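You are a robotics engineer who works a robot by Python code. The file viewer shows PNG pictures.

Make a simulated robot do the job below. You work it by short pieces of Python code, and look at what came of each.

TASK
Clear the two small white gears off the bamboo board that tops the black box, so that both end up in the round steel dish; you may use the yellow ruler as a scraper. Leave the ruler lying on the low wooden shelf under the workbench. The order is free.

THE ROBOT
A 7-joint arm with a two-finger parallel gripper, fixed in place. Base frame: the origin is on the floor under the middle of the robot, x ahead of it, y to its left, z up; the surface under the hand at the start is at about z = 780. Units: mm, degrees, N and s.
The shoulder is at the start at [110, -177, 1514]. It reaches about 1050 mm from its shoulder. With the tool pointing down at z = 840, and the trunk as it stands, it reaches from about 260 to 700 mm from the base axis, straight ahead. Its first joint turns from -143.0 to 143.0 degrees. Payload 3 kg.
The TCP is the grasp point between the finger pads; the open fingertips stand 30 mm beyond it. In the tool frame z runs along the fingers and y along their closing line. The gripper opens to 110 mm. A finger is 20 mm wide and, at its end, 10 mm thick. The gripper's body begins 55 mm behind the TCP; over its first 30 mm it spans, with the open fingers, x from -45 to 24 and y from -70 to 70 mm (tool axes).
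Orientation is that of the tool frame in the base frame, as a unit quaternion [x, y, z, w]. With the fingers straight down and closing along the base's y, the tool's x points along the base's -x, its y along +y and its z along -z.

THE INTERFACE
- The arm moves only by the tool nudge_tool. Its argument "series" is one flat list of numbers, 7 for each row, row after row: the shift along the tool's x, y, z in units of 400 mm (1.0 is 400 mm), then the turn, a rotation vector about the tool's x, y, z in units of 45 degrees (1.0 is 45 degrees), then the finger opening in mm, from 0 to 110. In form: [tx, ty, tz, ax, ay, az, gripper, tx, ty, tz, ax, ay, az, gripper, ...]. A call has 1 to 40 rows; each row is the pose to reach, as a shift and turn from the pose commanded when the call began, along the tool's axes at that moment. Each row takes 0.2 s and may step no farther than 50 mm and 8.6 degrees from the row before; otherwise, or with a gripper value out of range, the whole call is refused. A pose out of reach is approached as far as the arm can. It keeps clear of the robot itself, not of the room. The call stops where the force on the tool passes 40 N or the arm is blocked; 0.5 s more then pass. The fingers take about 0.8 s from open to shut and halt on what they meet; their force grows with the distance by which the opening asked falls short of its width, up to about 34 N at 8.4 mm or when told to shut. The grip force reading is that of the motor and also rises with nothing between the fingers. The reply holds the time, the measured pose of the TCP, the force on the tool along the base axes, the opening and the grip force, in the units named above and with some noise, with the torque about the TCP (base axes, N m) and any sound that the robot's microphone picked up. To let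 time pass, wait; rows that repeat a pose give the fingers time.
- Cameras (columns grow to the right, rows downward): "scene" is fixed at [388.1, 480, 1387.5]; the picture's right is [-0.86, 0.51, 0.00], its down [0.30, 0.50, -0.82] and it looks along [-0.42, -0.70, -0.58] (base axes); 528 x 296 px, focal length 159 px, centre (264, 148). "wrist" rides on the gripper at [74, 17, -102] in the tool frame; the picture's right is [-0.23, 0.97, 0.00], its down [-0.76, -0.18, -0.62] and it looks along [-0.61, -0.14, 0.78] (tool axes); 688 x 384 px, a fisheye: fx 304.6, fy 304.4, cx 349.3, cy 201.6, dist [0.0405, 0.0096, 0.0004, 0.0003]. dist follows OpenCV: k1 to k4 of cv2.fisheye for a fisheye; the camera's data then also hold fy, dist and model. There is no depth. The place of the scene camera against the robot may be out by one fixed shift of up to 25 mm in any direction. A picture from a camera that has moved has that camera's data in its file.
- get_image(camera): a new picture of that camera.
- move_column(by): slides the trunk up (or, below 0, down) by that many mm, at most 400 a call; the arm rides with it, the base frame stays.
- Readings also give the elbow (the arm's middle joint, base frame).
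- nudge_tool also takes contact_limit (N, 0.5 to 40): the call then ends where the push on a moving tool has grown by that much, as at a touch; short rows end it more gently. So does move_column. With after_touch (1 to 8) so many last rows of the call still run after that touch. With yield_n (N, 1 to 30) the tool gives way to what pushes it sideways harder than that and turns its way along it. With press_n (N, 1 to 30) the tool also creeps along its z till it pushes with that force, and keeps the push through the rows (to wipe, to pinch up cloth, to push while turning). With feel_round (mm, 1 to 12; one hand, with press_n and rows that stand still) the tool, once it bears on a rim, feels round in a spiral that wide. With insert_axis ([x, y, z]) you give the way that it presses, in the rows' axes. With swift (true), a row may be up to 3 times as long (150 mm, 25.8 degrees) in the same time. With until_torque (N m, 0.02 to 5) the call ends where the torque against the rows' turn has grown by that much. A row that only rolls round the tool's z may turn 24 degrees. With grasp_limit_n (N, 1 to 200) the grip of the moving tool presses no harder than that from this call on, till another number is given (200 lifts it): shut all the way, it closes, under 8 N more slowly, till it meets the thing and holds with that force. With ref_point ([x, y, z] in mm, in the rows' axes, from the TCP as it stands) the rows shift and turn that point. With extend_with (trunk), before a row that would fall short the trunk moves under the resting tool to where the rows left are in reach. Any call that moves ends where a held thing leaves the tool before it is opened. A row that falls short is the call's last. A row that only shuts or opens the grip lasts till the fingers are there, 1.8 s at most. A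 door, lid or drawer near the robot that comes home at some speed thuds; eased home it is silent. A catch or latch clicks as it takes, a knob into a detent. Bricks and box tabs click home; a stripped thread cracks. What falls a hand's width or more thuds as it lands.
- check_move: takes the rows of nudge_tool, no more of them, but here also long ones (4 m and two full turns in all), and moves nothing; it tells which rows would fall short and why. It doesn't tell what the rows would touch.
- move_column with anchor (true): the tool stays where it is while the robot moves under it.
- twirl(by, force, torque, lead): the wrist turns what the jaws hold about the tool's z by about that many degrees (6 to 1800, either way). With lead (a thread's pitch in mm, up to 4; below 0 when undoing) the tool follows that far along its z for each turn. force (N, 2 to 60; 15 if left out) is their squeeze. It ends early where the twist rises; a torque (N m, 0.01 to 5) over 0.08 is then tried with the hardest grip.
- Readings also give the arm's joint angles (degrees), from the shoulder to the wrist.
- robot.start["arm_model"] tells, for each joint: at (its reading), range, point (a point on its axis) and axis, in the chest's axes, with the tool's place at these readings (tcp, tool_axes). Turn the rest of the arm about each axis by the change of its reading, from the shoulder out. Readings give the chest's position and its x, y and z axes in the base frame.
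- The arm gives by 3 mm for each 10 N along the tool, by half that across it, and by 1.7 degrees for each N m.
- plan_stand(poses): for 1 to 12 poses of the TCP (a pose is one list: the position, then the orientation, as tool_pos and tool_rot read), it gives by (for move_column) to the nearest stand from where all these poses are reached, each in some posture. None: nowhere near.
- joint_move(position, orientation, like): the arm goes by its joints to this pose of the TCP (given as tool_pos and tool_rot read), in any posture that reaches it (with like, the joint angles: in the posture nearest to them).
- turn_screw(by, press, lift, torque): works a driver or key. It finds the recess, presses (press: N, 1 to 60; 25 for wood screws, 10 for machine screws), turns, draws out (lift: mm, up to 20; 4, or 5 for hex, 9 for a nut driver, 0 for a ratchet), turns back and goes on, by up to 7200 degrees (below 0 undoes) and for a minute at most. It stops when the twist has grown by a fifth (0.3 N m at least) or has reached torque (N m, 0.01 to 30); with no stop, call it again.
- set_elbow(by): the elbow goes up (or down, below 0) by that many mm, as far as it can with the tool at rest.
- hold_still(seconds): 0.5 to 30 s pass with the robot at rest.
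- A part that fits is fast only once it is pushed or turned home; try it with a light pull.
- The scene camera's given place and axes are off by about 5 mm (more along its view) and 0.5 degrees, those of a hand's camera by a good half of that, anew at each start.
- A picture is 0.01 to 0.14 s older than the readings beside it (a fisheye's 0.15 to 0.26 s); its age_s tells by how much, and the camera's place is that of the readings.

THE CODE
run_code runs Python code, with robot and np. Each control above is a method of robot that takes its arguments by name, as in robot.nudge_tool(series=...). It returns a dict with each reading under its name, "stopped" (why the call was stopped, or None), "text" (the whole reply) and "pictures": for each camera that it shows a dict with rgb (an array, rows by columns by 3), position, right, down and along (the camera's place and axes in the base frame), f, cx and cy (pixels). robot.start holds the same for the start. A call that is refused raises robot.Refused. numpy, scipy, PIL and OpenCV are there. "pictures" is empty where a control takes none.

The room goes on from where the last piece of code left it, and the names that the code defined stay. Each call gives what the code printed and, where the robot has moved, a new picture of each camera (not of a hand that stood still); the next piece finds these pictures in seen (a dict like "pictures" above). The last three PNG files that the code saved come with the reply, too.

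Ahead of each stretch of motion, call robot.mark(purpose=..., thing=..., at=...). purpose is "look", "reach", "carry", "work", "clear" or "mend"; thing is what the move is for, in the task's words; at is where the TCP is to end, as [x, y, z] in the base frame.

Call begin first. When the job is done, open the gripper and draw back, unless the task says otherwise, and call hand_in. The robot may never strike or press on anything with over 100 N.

Request:
begin()

```text
The code runs in /workdir/runs/start0.
time_s: 0.0
tool_pos: [610.8, 171.1, 1167.8]
tool_rot: [-0.001, 1.0, 0.0, -0.001]
contact_force: [0.4, 0.1, -0.6]
moment: [0.0, 0.02, -0.01]
opening: 109.9
gripper_force: 0.1
joint angles: [18.8, 34.8, -35.2, 1.9, 13.7, -34.1, 53.9]
elbow: [483.2, -5.1, 1419.8]
trunk travel left (down, up): [-821.0, 69.0]
chest position: [3.6, -0.3, 1428.7]
chest axes: [[1.0, -0.0002, -0.002], [0.0002, 1.0, 0.0005], [0.002, -0.0005, 1.0]]
at 0 s; pictures: scene, wrist
```

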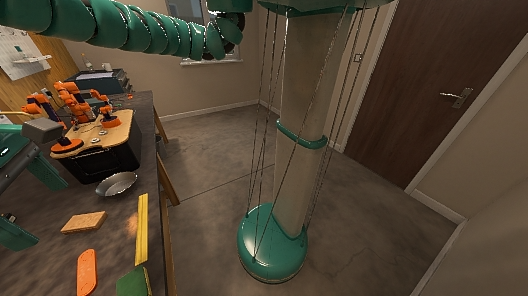

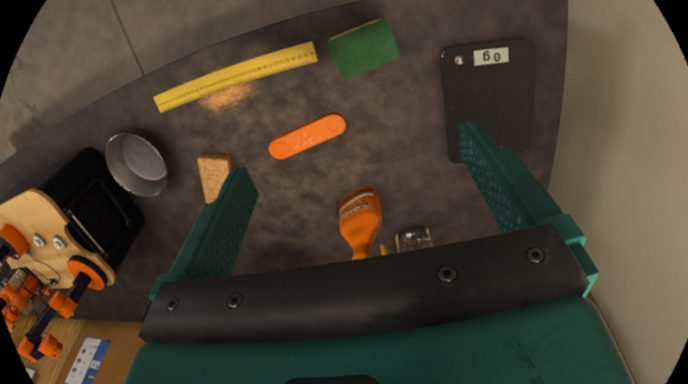

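```python
from PIL import Image
import cv2, os
print(robot.start.keys())
print(robot.start['arm_model'])
print(robot.start['text'])
P=robot.start['pictures']
for k,v in P.items():
    print(k,{a:b for a,b in v.items() if a!='rgb'})
def up(p,name,box=None,s=3):
    im=Image.fromarray(p['rgb'])
    if box: im=im.crop(box)
    im=im.resize((int(im.width*s),int(im.height*s)),Image.BICUBIC); im.save(name)
up(P['scene'],'a.png',s=3)
up(P['scene'],'b.png',(0,60,200,296),5)
up(P['wrist'],'c.png',s=2.5)
```

```text
dict_keys(['stopped', 'text', 'time_s', 'tool_pos', 'tool_rot', 'contact_force', 'moment', 'opening', 'gripper_force', 'joint angles', 'elbow', 'trunk travel left (down, up)', 'chest position', 'chest axes', 'pictures', 'arm_model'])
{'at': [18.83, 34.77, -35.18, 1.91, 13.73, -34.06, 53.92], 'range': [[-141.0, 141.0], [-24.0, 37.0], [-36.0, 36.0], [-17.0, 37.0], [-164.0, 164.0], [-39.0, 39.0], [-172.0, 172.0]], 'point': [[106.9, -176.4, 85.4], [200.2, -208.1, -75.7], [320.8, -209.6, -46.2], [476.9, -4.1, -11.7], [514.4, 47.4, 2.1], [605.7, 172.4, -63.5], [605.9, 172.3, -123.5]], 'axis': [[0.002, -0.0005, -1.0], [-0.9682, -2.8395, -0.0004], [0.4716, -0.1605, -1.937], [3.0193, -2.4502, 0.9381], [0.5752, 0.79, 0.2121], [2.4242, -1.7672, 0.0081], [0.0028, -0.0008, -1.0]], 'slides': [False, False, False, False, False, False, False], 'tcp': [606.3, 172.2, -258.5], 'tool_axes': [[-1.0, 0.0002, -0.0028], [0.0002, 1.0, -0.0008], [0.0028, -0.0008, -1.0]]}
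time_s: 0.0
tool_pos: [610.8, 171.1, 1167.8]
tool_rot: [-0.001, 1.0, 0.0, -0.001]
contact_force: [0.4, 0.1, -0.6]
moment: [0.0, 0.02, -0.01]
opening: 109.9
gripper_force: 0.1
joint angles: [18.8, 34.8, -35.2, 1.9, 13.7, -34.1, 53.9]
elbow: [483.2, -5.1, 1419.8]
trunk travel left (down, up): [-821.0, 69.0]
chest position: [3.6, -0.3, 1428.7]
chest axes: [[1.0, -0.0002, -0.002], [0.0002, 1.0, 0.0005], [0.002, -0.0005, 1.0]]
scene {'position': array([ 388.1,  480. , 1387.5]), 'right': array([-0.8591,  0.5118,  0.    ]), 'down': array([ 0.2964,  0.4976, -0.8152]), 'along': array([-0.4172, -0.7003, -0.5792]), 'f': 158.7, 'cx': 264.0, 'cy': 148.0, 'age_s': 0.111}
wrist {'position': array([ 537.6,  187. , 1270.8]), 'right': array([0.2275, 0.9737, 0.001 ]), 'down': array([ 0.7621, -0.1787,  0.6222]), 'along': array([ 0.6061, -0.1408, -0.7828]), 'f': 304.6, 'cx': 349.3, 'cy': 201.6, 'fy': 304.4, 'dist': array([0.0405, 0.0096, 0.0004, 0.0003]), 'model': 'fisheye', 'age_s': 0.226}
at 0 s; pictures: a.png, b.png, c.png
```

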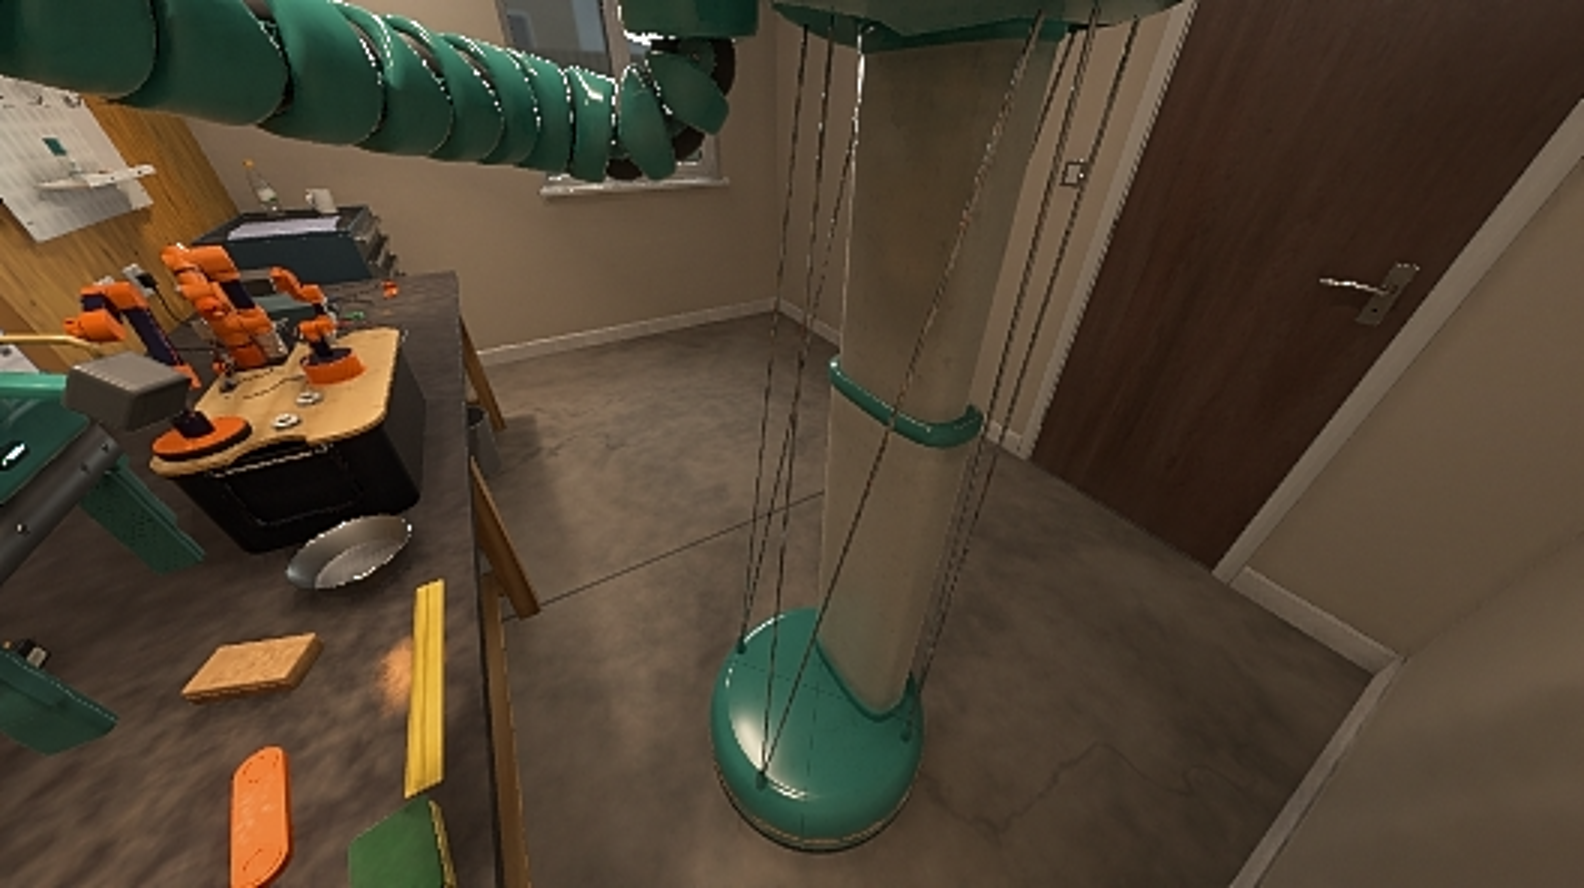

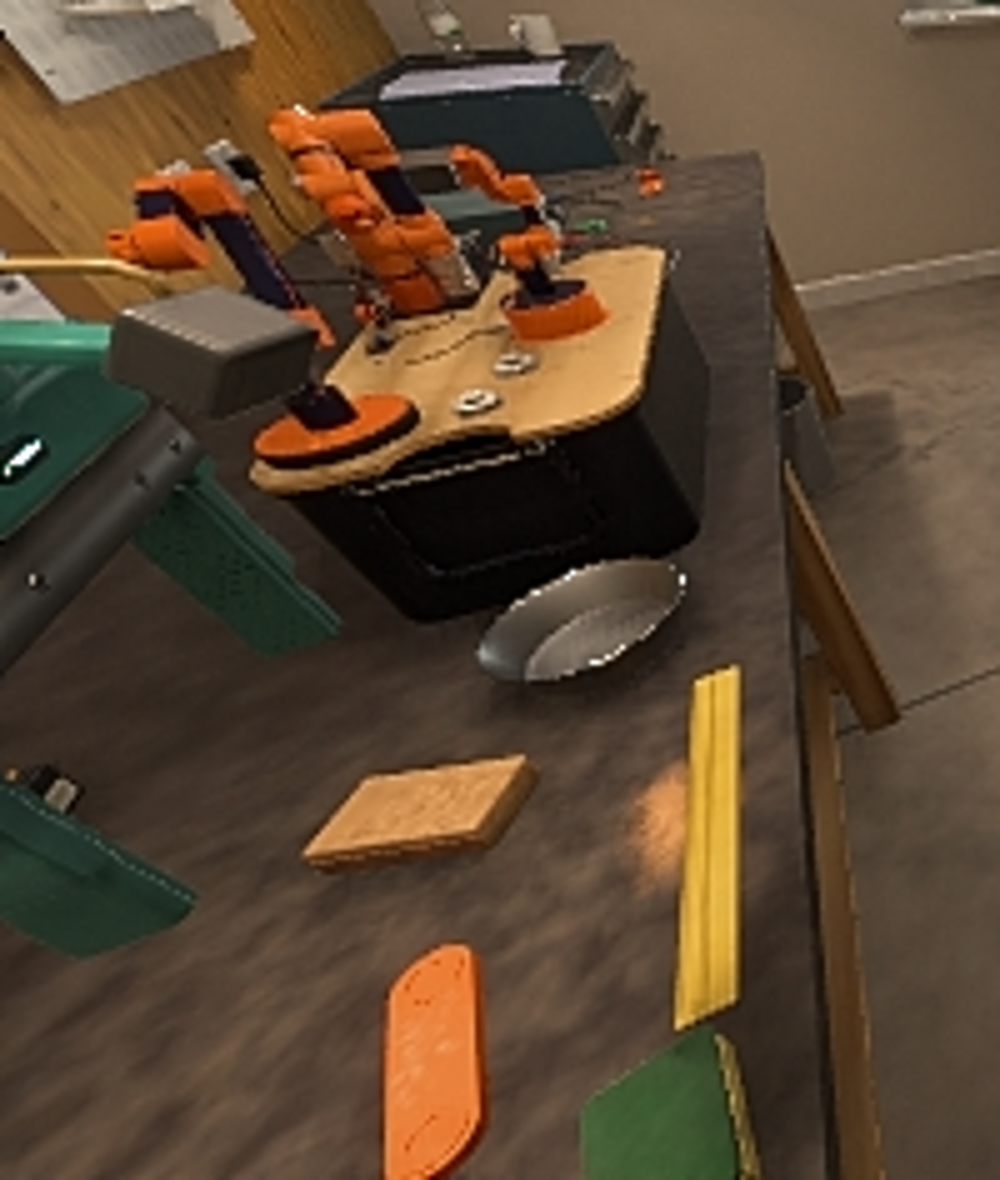

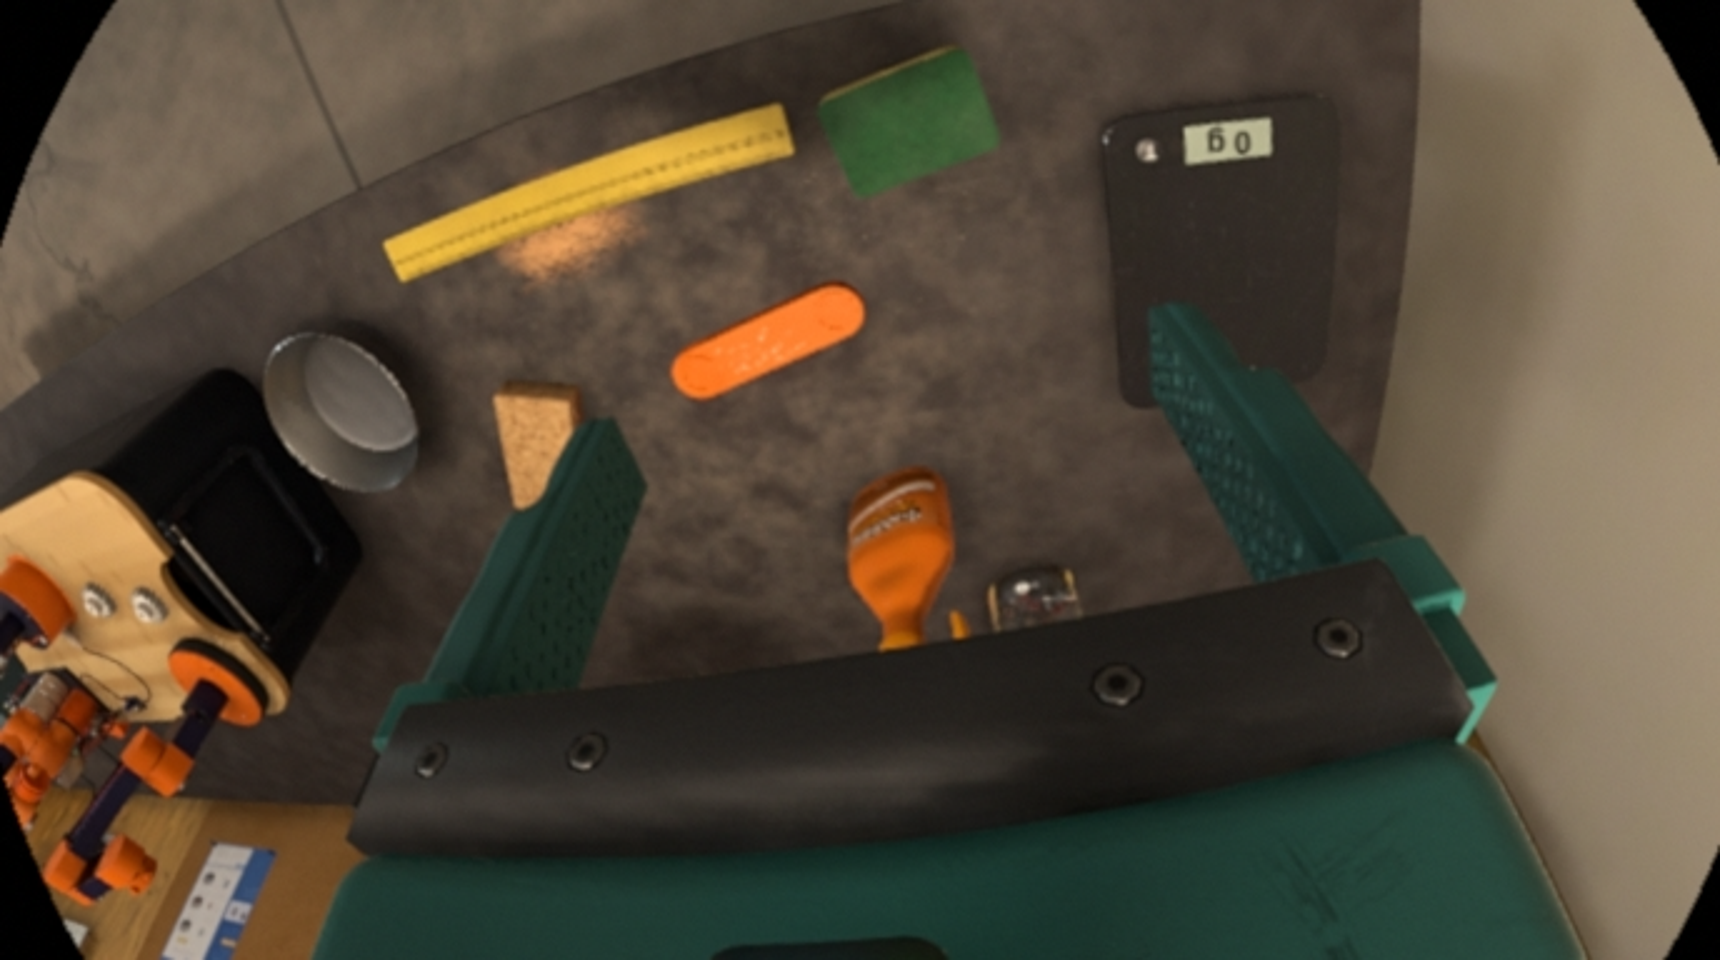

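```python
from scipy.spatial.transform import Rotation as Rot, Slerp
np.set_printoptions(precision=1,suppress=True,linewidth=150)
def ray(p,u,v):
    if p.get('model')=='fisheye':
        x=(u-p['cx'])/p['f']; y=(v-p['cy'])/p['fy']; td=np.hypot(x,y); t=td; k=p['dist']
        for _ in range(30):
            t=td/(1+k[0]*t**2+k[1]*t**4+k[2]*t**6+k[3]*t**8)
        c=np.array([x/td*np.sin(t),y/td*np.sin(t),np.cos(t)]) if td>1e-9 else np.array([0,0,1.])
    else:
        c=np.array([(u-p['cx'])/p['f'],(v-p['cy'])/p['f'],1])
    d=c[0]*np.array(p['right'])+c[1]*np.array(p['down'])+c[2]*np.array(p['along'])
    return np.array(p['position'],float),d/np.linalg.norm(d)
def proj(p,X):
    X=np.atleast_2d(np.array(X,float))-p['position']
    x,y,z=X@p['right'],X@p['down'],X@p['along']
    if p.get('model')=='fisheye':
        r=np.hypot(x,y)+1e-9;t=np.arctan2(r,z);k=p['dist']
        td=t*(1+k[0]*t**2+k[1]*t**4+k[2]*t**6+k[3]*t**8)
        return np.stack([p['cx']+p['f']*td*x/r,p['cy']+p['fy']*td*y/r],-1)
    z=np.where(z<1,1e-3,z)
    return np.stack([p['cx']+p['f']*x/z,p['cy']+p['f']*y/z],-1)
def onz(p,u,v,z):
    o,d=ray(p,u,v); return o+d*(z-o[2])/d[2]
def tri(*obs):
    A=np.zeros((3,3));b=np.zeros(3);rs=[]
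    for p,u,v in obs:
        o,d=ray(p,u,v);M=np.eye(3)-np.outer(d,d);A+=M;b+=M@o;rs.append((o,M))
    X=np.linalg.solve(A,b)
    return X,[round(float(np.linalg.norm(M@(X-o))),1) for o,M in rs]
def avg(cam,n=6):
    ps=[robot.get_image(camera=cam)['pictures'][cam] for _ in range(n)]
    p=dict(ps[-1]); p['rgb']=np.mean([q['rgb'] for q in ps],0).round().astype(np.uint8)
    for k in ('position','right','down','along'): p[k]=np.mean([q[k] for q in ps],0)
    return p
from PIL import ImageDraw
def zoom(p,name,box=None,s=6,g=1.0,step=10,pts=None):
    a=(255*(p['rgb']/255.)**g).astype(np.uint8)
    im=Image.fromarray(a)
    if box is None: box=(0,0,im.width,im.height)
    im=im.crop(box); im=im.resize((int(im.width*s),int(im.height*s)),Image.BICUBIC)
    d=ImageDraw.Draw(im)
    for u in range((box[0]//step+1)*step,box[2],step):
        x=(u-box[0]+.5)*s; d.line([(x,0),(x,6)],fill='cyan'); d.text((x+2,6),str(u),fill='cyan')
        for v in range((box[1]//step+1)*step,box[3],step):
            y=(v-box[1]+.5)*s; d.point([(x,y),(x+1,y),(x,y+1)],fill='cyan')
    for v in range((box[1]//step+1)*step,box[3],step):
        y=(v-box[1]+.5)*s; d.line([(0,y),(6,y)],fill='cyan'); d.text((8,y-5),str(v),fill='cyan')
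    if pts is not None:
        for u,v in proj(p,pts):
            x=(u-box[0]+.5)*s;y=(v-box[1]+.5)*s; d.ellipse([x-2,y-2,x+2,y+2],fill='red')
    im.save(name)
def ortho(p,name,z,xr,yr,s=3,g=1.0,step=50):
    # up = +x, left = +y
    xs=np.arange(xr[1],xr[0],-1/s); ys=np.arange(yr[1],yr[0],-1/s)
    Y,X=np.meshgrid(ys,xs)
    uv=proj(p,np.stack([X.ravel(),Y.ravel(),np.full(X.size,z)],1)).reshape(*X.shape,2).astype(np.float32)
    a=(255*(p['rgb']/255.)**g).astype(np.uint8)
    im=Image.fromarray(cv2.remap(a,uv[...,0],uv[...,1],cv2.INTER_CUBIC)); d=ImageDraw.Draw(im)
    for x in range(int(np.ceil(xr[0]/step))*step,xr[1],step):
        d.text((2,(xr[1]-x)*s-5),str(x),fill='cyan')
        for y in range(int(np.ceil(yr[0]/step))*step,yr[1],step):
            u,v=(yr[1]-y)*s,(xr[1]-x)*s; d.line([(u-3,v),(u+3,v)],fill='cyan');d.line([(u,v-3),(u,v+3)],fill='cyan'); d.text((u-8,2),str(y),fill='cyan')
    im.save(name)
S0=avg('scene');W0=avg('wrist')
zoom(S0,'a.png',(30,70,190,210),9,.7)
zoom(W0,'b.png',(0,110,190,370),6,.7)
zoom(S0,'c.png',(100,120,220,296),8,.6)
```

```text
at 0 s; pictures: a.png, b.png, c.png
```

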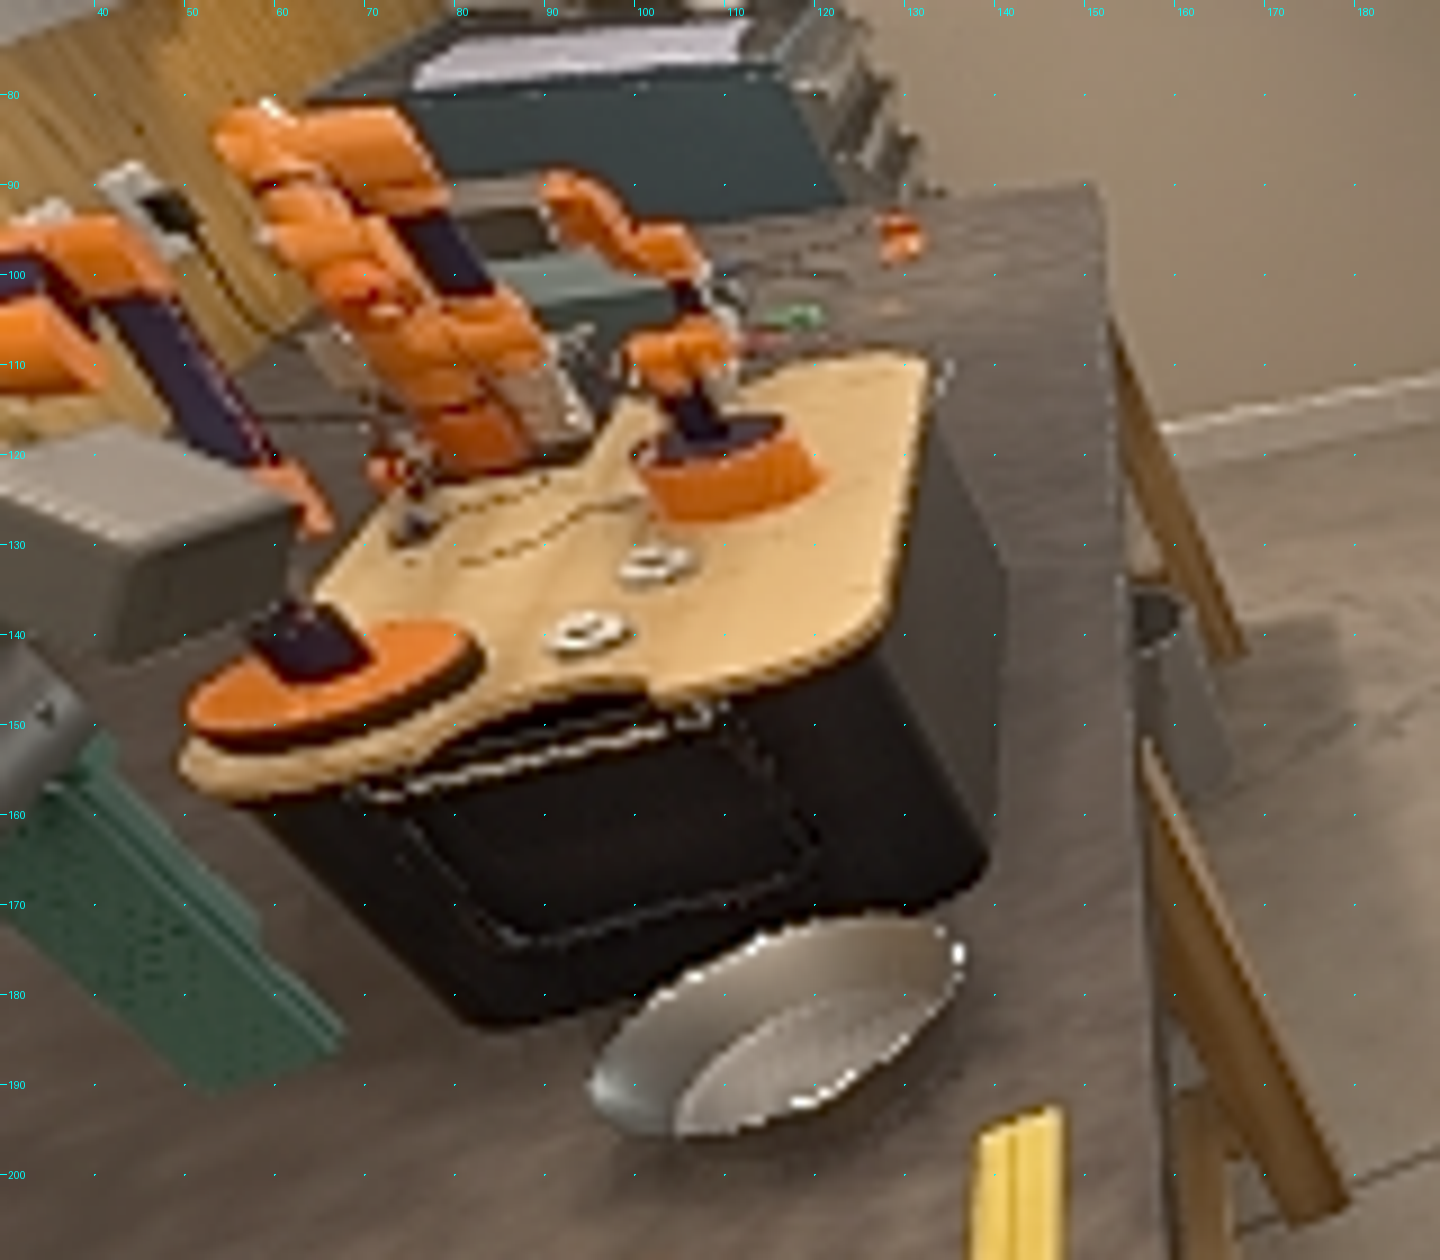

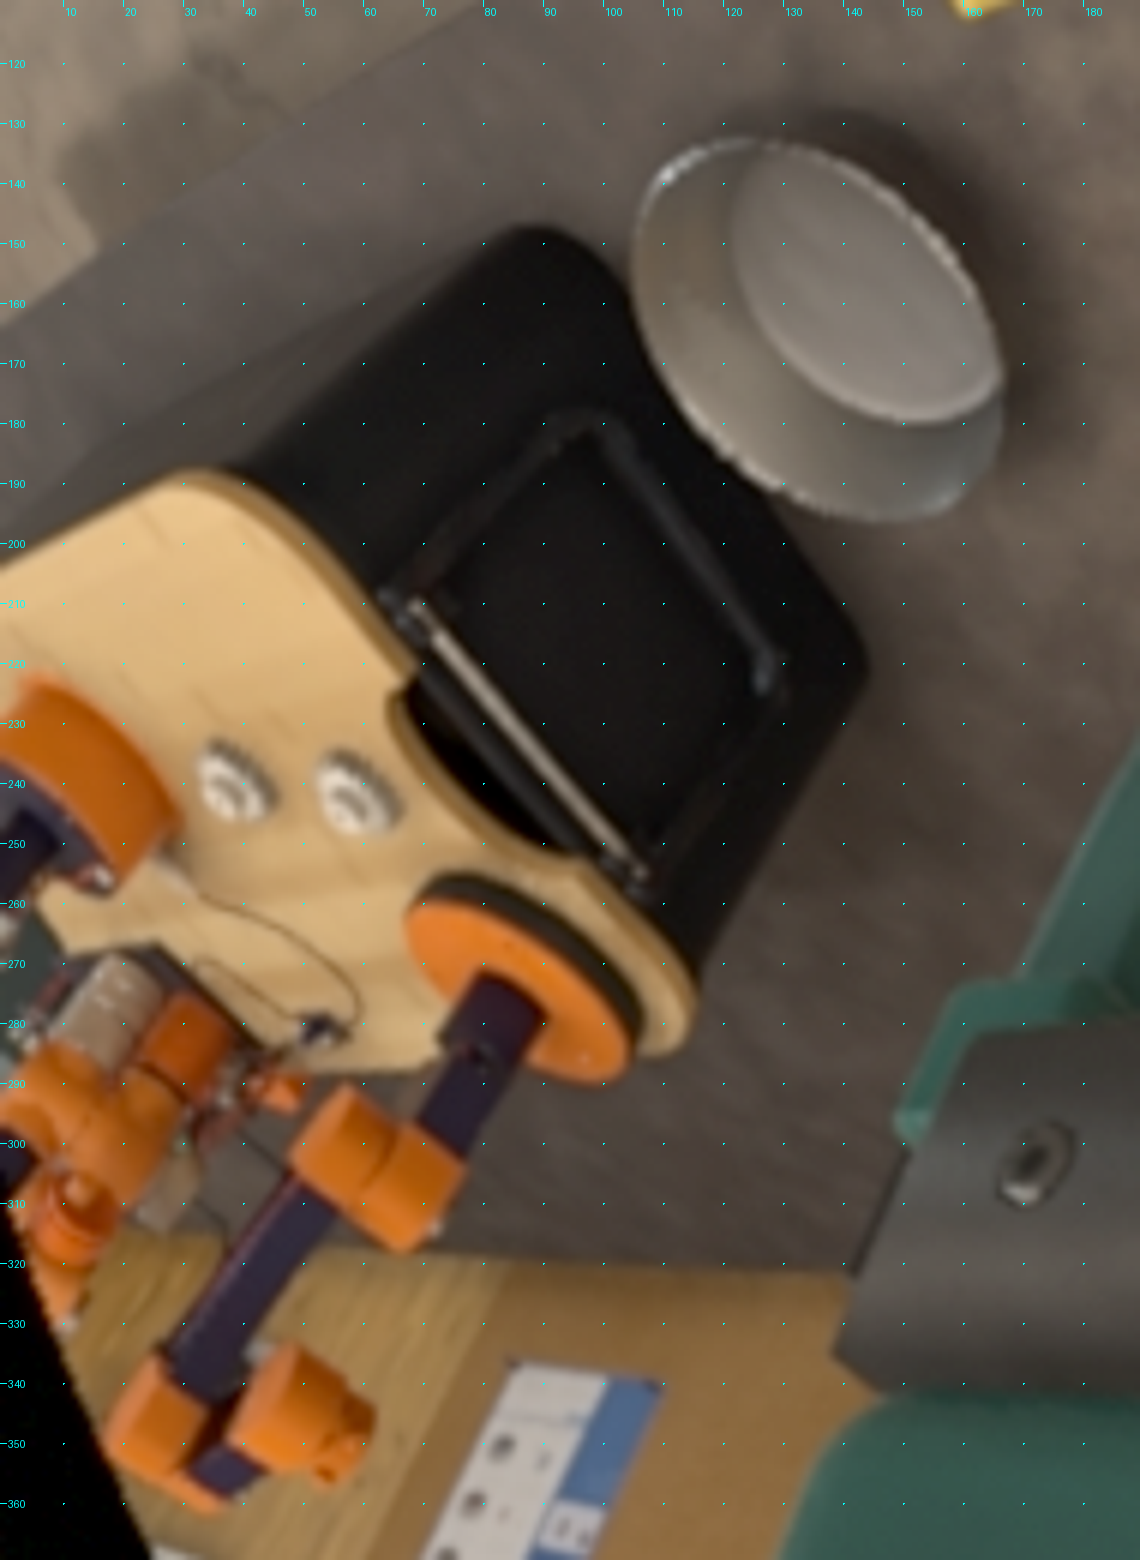

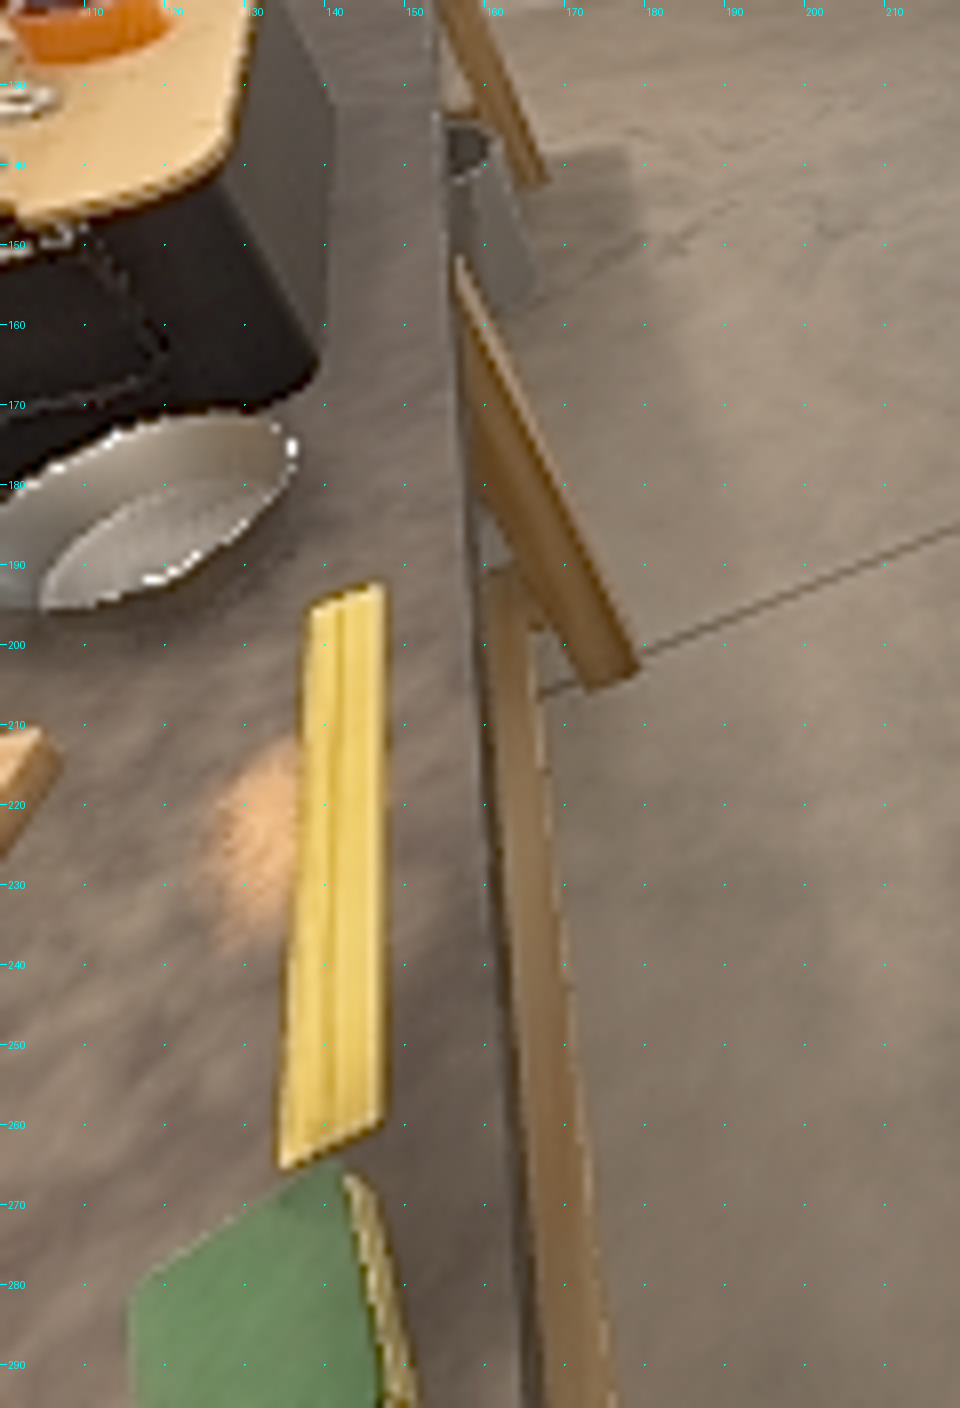

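```python
print('g1',tri((S0,95,139.3),(W0,58,243)))
print('g2',tri((S0,102.3,131.7),(W0,37.5,240.5)))
print('notch',tri((S0,101.5,147),(W0,67,223)))
print('ruler',tri((S0,147.3,192.5),(W0,153,96.5)),tri((S0,138,195.5),(W0,161,112.5)),tri((S0,147.3,259.5),(W0,312,41)),tri((S0,134.3,265.5),(W0,317.5,61)))
for uv in [(153,96.5),(161,112.5),(312,41),(317.5,61)]: print(onz(W0,*uv,783))
for uv in [(147.3,192.5),(138,195.5),(147.3,259.5),(134.3,265.5)]: print(onz(S0,*uv,783))
print('edge',[onz(S0,*uv,780) for uv in [(151,90),(158,180),(164.5,290)]],[onz(W0,*uv,780) for uv in [(0,163),(143,75),(350,2)]])
print('legs',[onz(S0,*uv,0) for uv in [(179.5,203),(173,206),(168,142)]])
for z in (100,150,200,250,300,350): print(z,[onz(S0,*uv,z) for uv in [(166,199),(177,295),(160,191)]])
ortho(W0,'a.png',780,(300,1000),(-600,600),1.3,.7)
ortho(S0,'b.png',780,(300,1000),(-600,600),1.3,.7)
zoom(W0,'c.png',(140,10,350,130),7,.9)
```

```text
g1 (array([ 675.6, -271.3, 1066.6]), [5.5, 5.5])
g2 (array([ 672.5, -358.6, 1053.8]), [7.0, 7.0])
notch (array([ 655. , -225.8, 1054.7]), [2.9, 2.9])
ruler (array([ 585.7, -140.8,  852.1]), [0.4, 0.4]) (array([ 614.1, -133.5,  860.5]), [0.5, 0.5]) (array([593.2, 122.2, 822.3]), [2.6, 2.6]) (array([624. , 122.8, 826.5]), [3.6, 3.6])
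[ 594.  -194.5  783. ]
[ 628.  -194.5  783. ]
[595.5 115.2 783. ]
[628.8 114.9 783. ]
[ 610.8 -221.3  783. ]
[ 647.8 -223.3  783. ]
[610.   98.5 783. ]
[645.9  96.6 783. ]
edge [array([  574.2, -2212.4,   780. ]), array([ 564.9, -289.5,  780. ]), array([567.6, 212.6, 780. ])] [array([ 547.1, -854.7,  780. ]), array([ 549.9, -196. ,  780. ]), array([551.2, 185.4, 780. ])]
legs [array([ 618.3, -808.7,    0. ]), array([ 678.8, -804.3,    0. ]), array([  619. , -2122.8,    -0. ])]
100 [array([ 707.3, -830.9,  100. ]), array([704.9, -21.7, 100. ]), array([ 751.9, -969.7,  100. ])]
150 [array([ 694.9, -780. ,  150. ]), array([692.6,  -2.2, 150. ]), array([ 737.8, -913.4,  150. ])]
200 [array([ 682.5, -729. ,  200. ]), array([680.3,  17.2, 200. ]), array([ 723.7, -857.1,  200. ])]
250 [array([ 670.1, -678.1,  250. ]), array([668. ,  36.7, 250. ]), array([ 709.6, -800.8,  250. ])]
300 [array([ 657.7, -627.2,  300. ]), array([655.7,  56.2, 300. ]), array([ 695.4, -744.5,  300. ])]
350 [array([ 645.3, -576.3,  350. ]), array([643.4,  75.7, 350. ]), array([ 681.3, -688.2,  350. ])]
at 0 s; pictures: a.png, b.png, c.png
```

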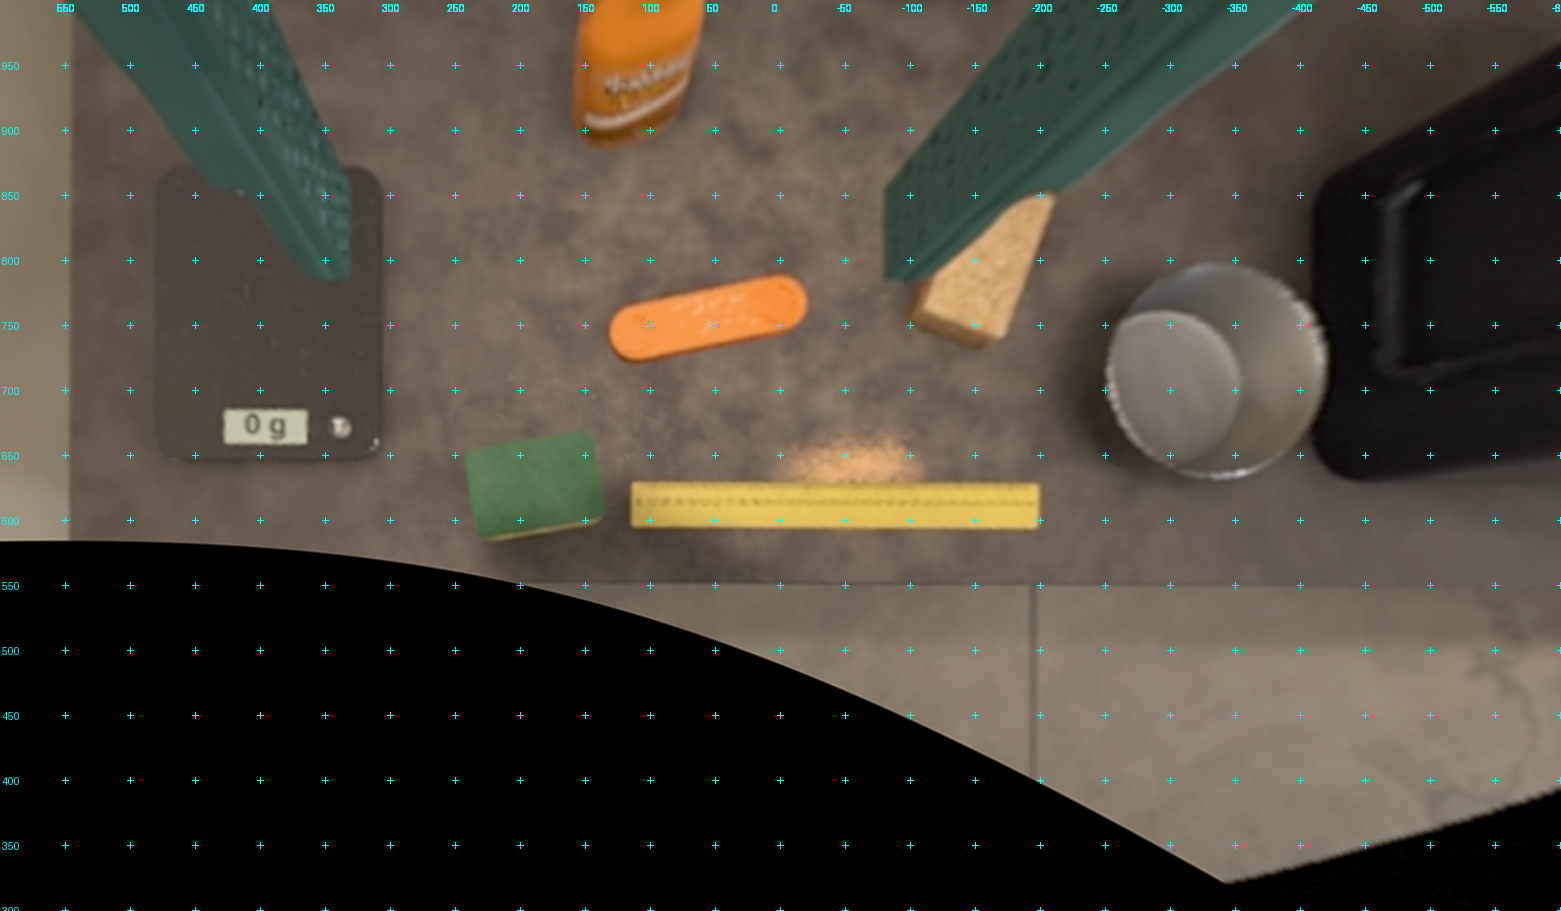

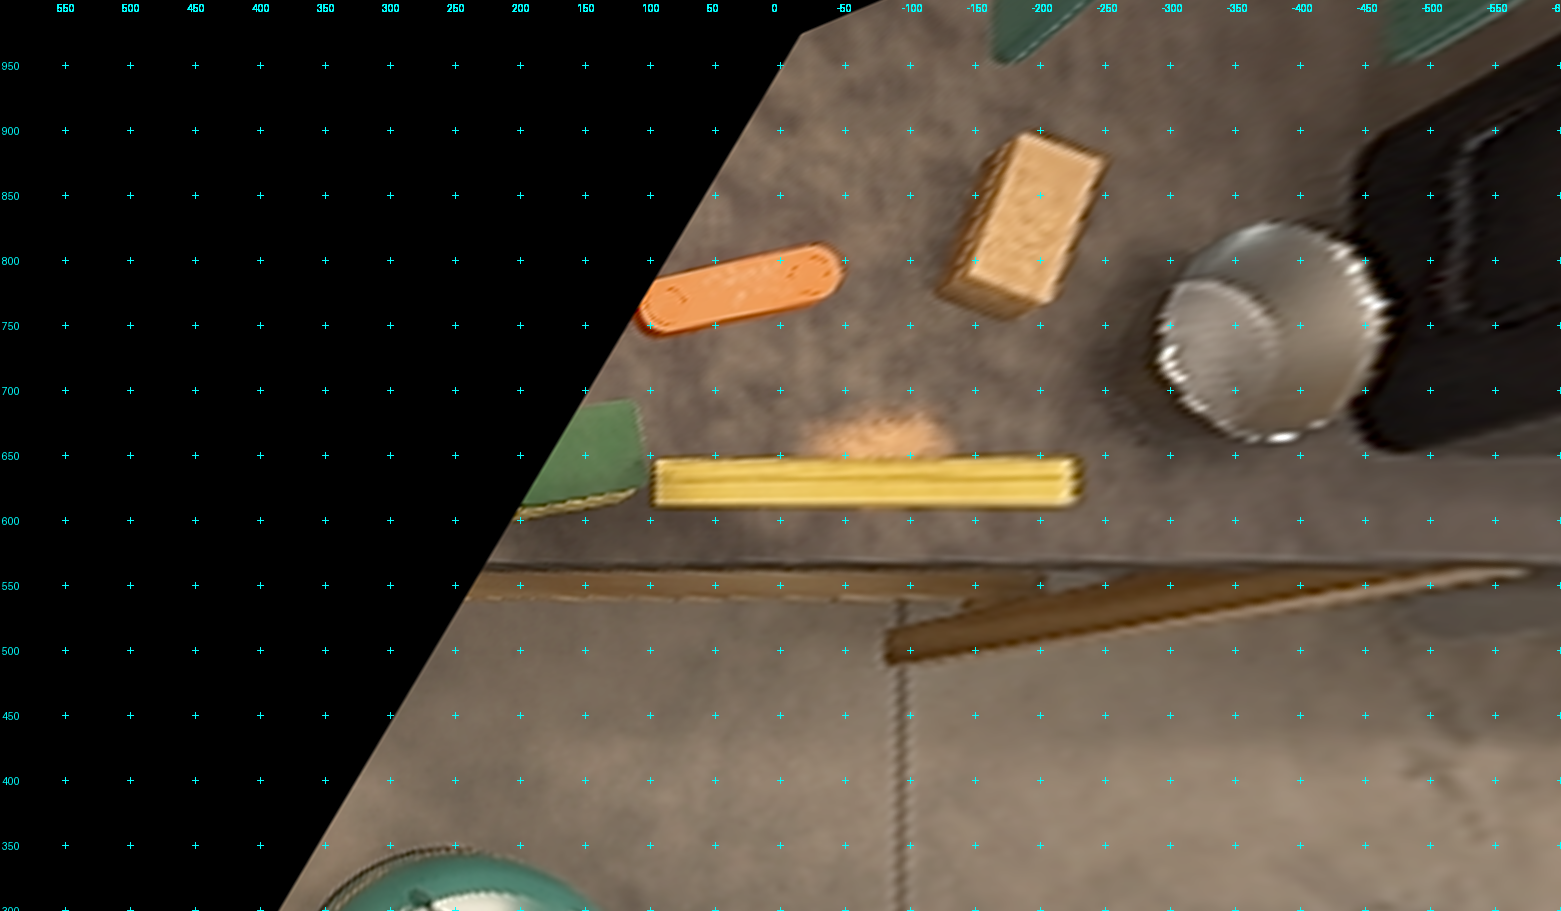

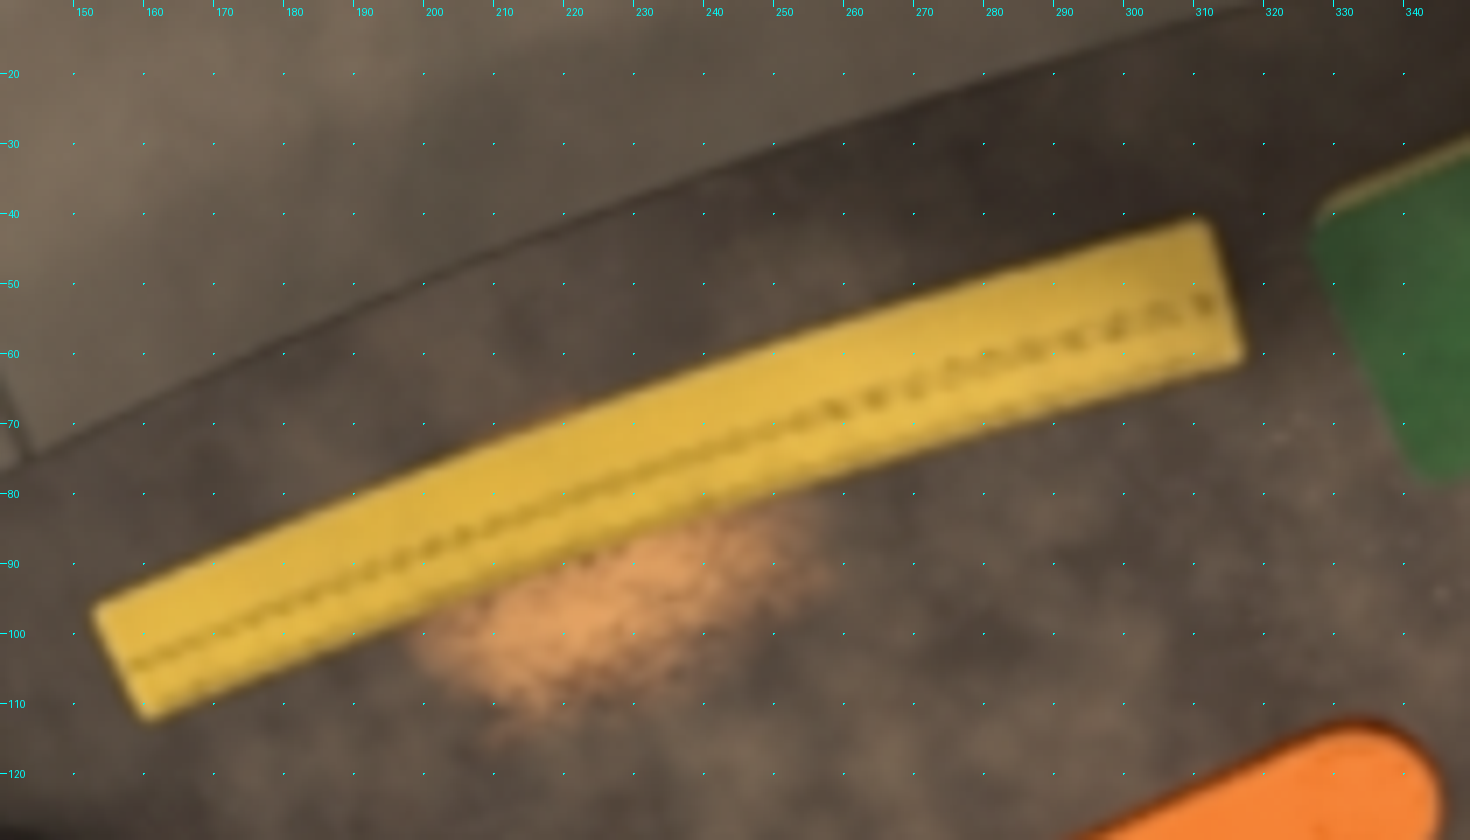

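```python
from scipy.optimize import least_squares
zoom(S0,'a.png',(0,130,110,296),8,.7,pts=[[610.8+dx,171.1+dy,1137.8] for dx in(-10,10) for dy in (-55,55,-65,65)])
zoom(W0,'b.png',(170,90,560,260),4,.7,pts=[[610.8+dx,171.1+dy,1137.8] for dx in(-10,10) for dy in (-55,55,-65,65)])
def adj(p,x):
    q=dict(p);R=Rot.from_rotvec(np.radians(x[3:6]));q['position']=p['position']+x[:3]
    for k in('right','down','along'):q[k]=R.apply(p[k])
    return q
known=[(onz(W0,*w,783),s) for w,s in [((153,96.5),(147.3,192.5)),((161,112.5),(138,195.5)),((312,40.5),(147.3,259.5)),((317.5,61),(134.3,265.5))]]
pairs=[((58,243),(95,139.3)),((37.5,240.5),(102.3,131.7)),((67,223),(101.5,147))]
def res(x):
    q=adj(S0,x);r=[]
    for X,s in known:r+=list((proj(q,X)[0]-s)/.5)
    for w,s in pairs:
        X,_=tri((W0,*w),(q,*s)); r+=list((proj(q,X)[0]-s)/.7)
    r+=list(x[:3]/15)+list(x[3:]/.5)
    return r
f=least_squares(res,np.zeros(6));print(f.x,f.fun)
SX=f.x;S=adj(S0,SX)
for w,s in pairs:print(tri((W0,*w),(S,*s)))
```

```text
[ -8.    7.1 -12.2   0.2   0.1  -0.2] [-0.3  0.1  0.6  0.4 -0.4 -0.3  0.3  0.2 -0.  -0.1 -0.1 -0.2  0.2 -0.5 -0.5  0.5 -0.8  0.5  0.2 -0.5]
(array([ 751.6, -507.5,  952.7]), [0.3, 0.3])
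(array([ 721.6, -543.9,  969.5]), [0.7, 0.7])
(array([ 710.5, -407.7,  953.7]), [1.7, 1.7])
at 0 s; pictures: a.png, b.png
```

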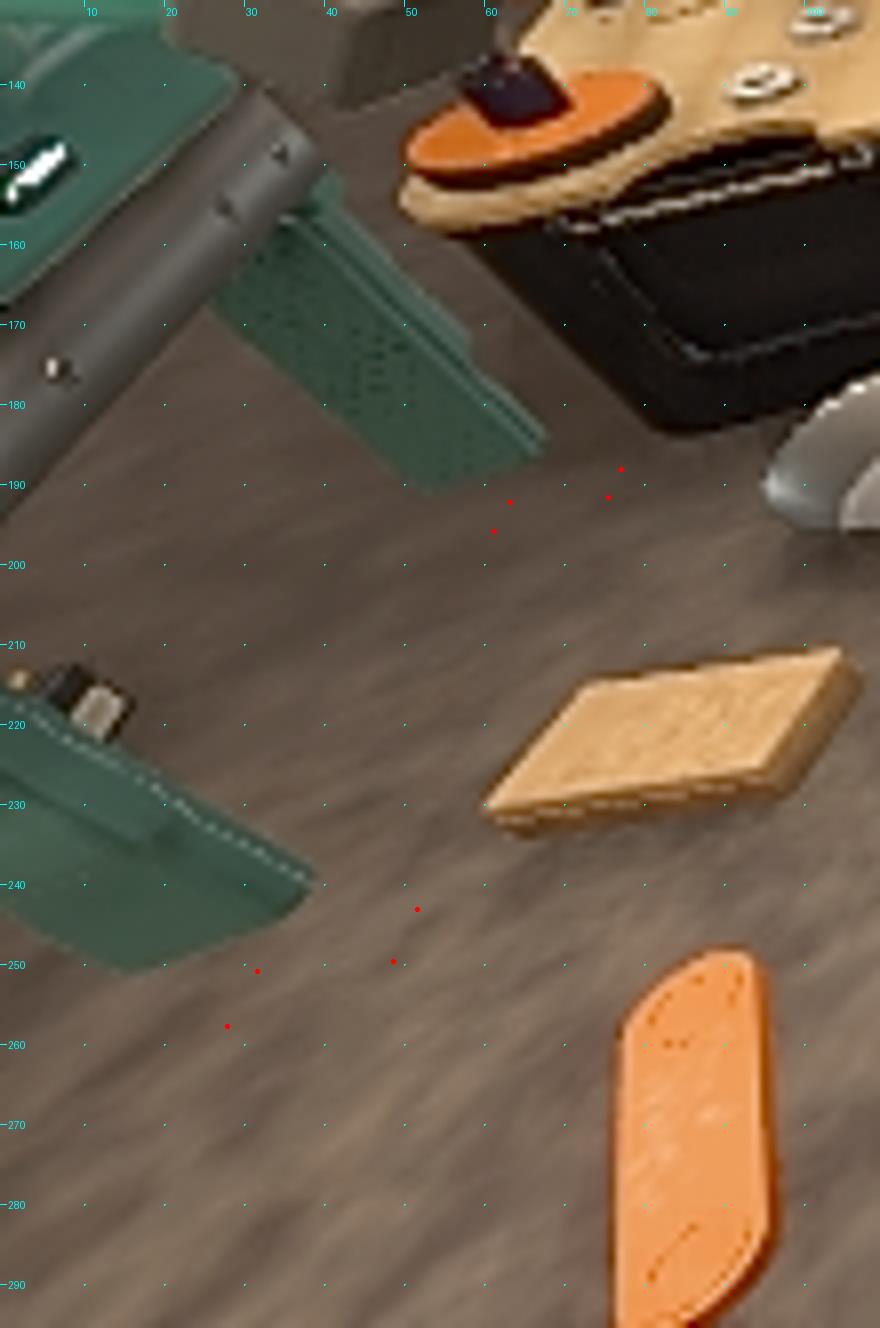

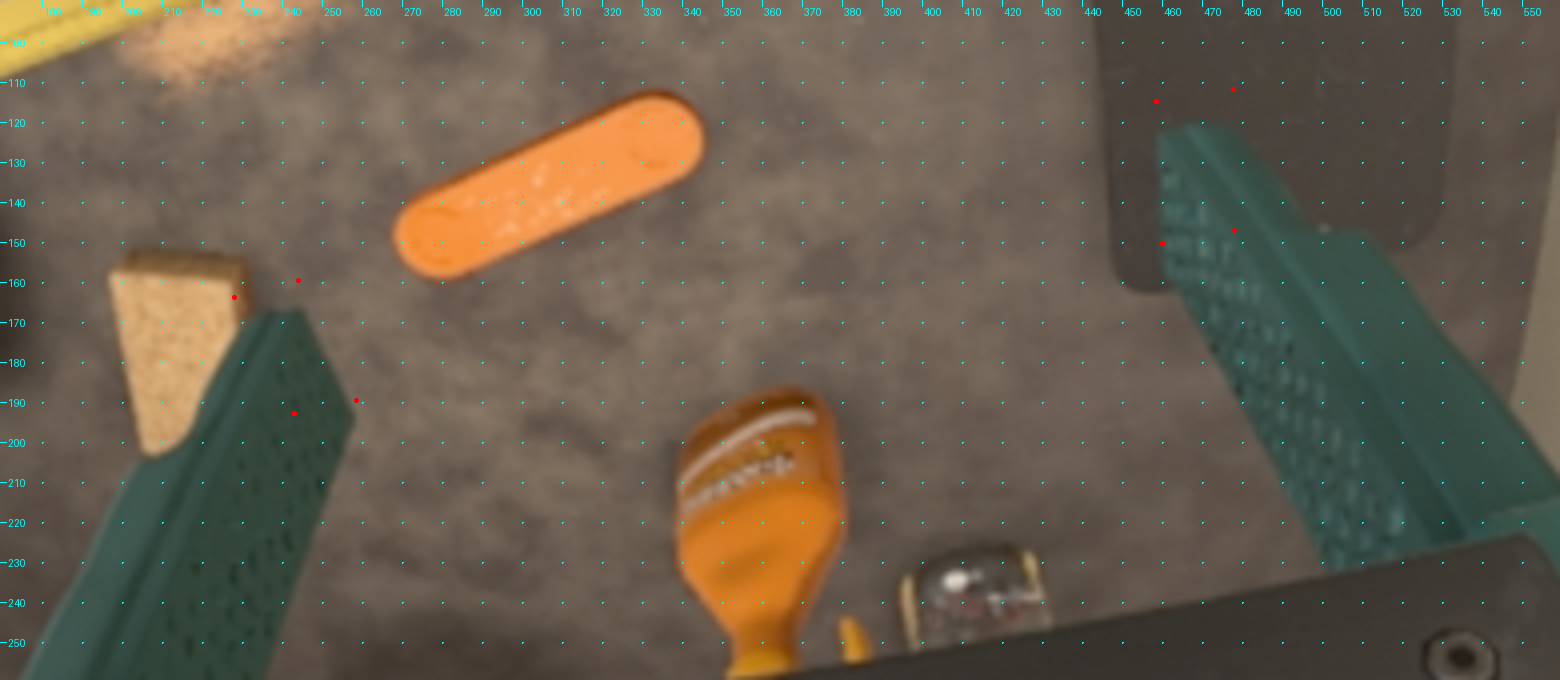

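```python
known+= [(np.array([600.8,116.1,1137.8]),(66.5,186.5)),(np.array([620.8,116.1,1137.8]),(52.5,191.5)),(np.array([600.8,226.1,1137.8]),(39,239))]
f=least_squares(res,np.zeros(6));print(f.x,f.fun)
SX=f.x;S=adj(S0,SX)
for w,s in pairs:print(tri((W0,*w),(S,*s)))
for n,w,s in [('armA top',(27,348),(42,96)),('armA wrist',(52,343),(33,107)),('armA base',(82,278),(64,141)),('armB base',(3,247),(107,117)),('armC tip',(12,312),(70,101))]:
    print(n,tri((W0,*w),(S,*s)))
ortho(W0,'a.png',955,(520,1000),(-800,-200),2.3,.7)
ortho(S,'b.png',955,(520,1000),(-800,-200),2.3,.7)
zoom(S,'c.png',(0,60,150,170),10,.8)
```

```text
[-7.2  5.1 -6.6  0.5  0.5  0. ] [ 0.2  0.2  1.1  0.3 -0.5  0.1  0.3  0.4  0.   1.2 -1.6 -0.4  0.9 -0.8 -0.  -0.4 -0.1 -0.4  0.2 -0.8 -0.5  0.3 -0.4  0.9  0.9  0.1]
(array([ 740. , -468.7,  969.5]), [1.2, 1.2])
(array([ 711. , -501.7,  986.3]), [1.3, 1.3])
(array([ 703.3, -381.4,  966.8]), [2.5, 2.5])
armA top (array([ 843.5, -569.8, 1160.8]), [3.2, 3.2])
armA wrist (array([ 909.9, -610. , 1111. ]), [2.3, 2.3])
armA base (array([ 766.8, -325.4, 1048.5]), [0.4, 0.4])
armB base (array([ 668.4, -518.4, 1046.5]), [0.1, 0.1])
armC tip (array([ 819.3, -702.1, 1094.2]), [1.1, 1.1])
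at 0 s; pictures: a.png, b.png, c.png
```

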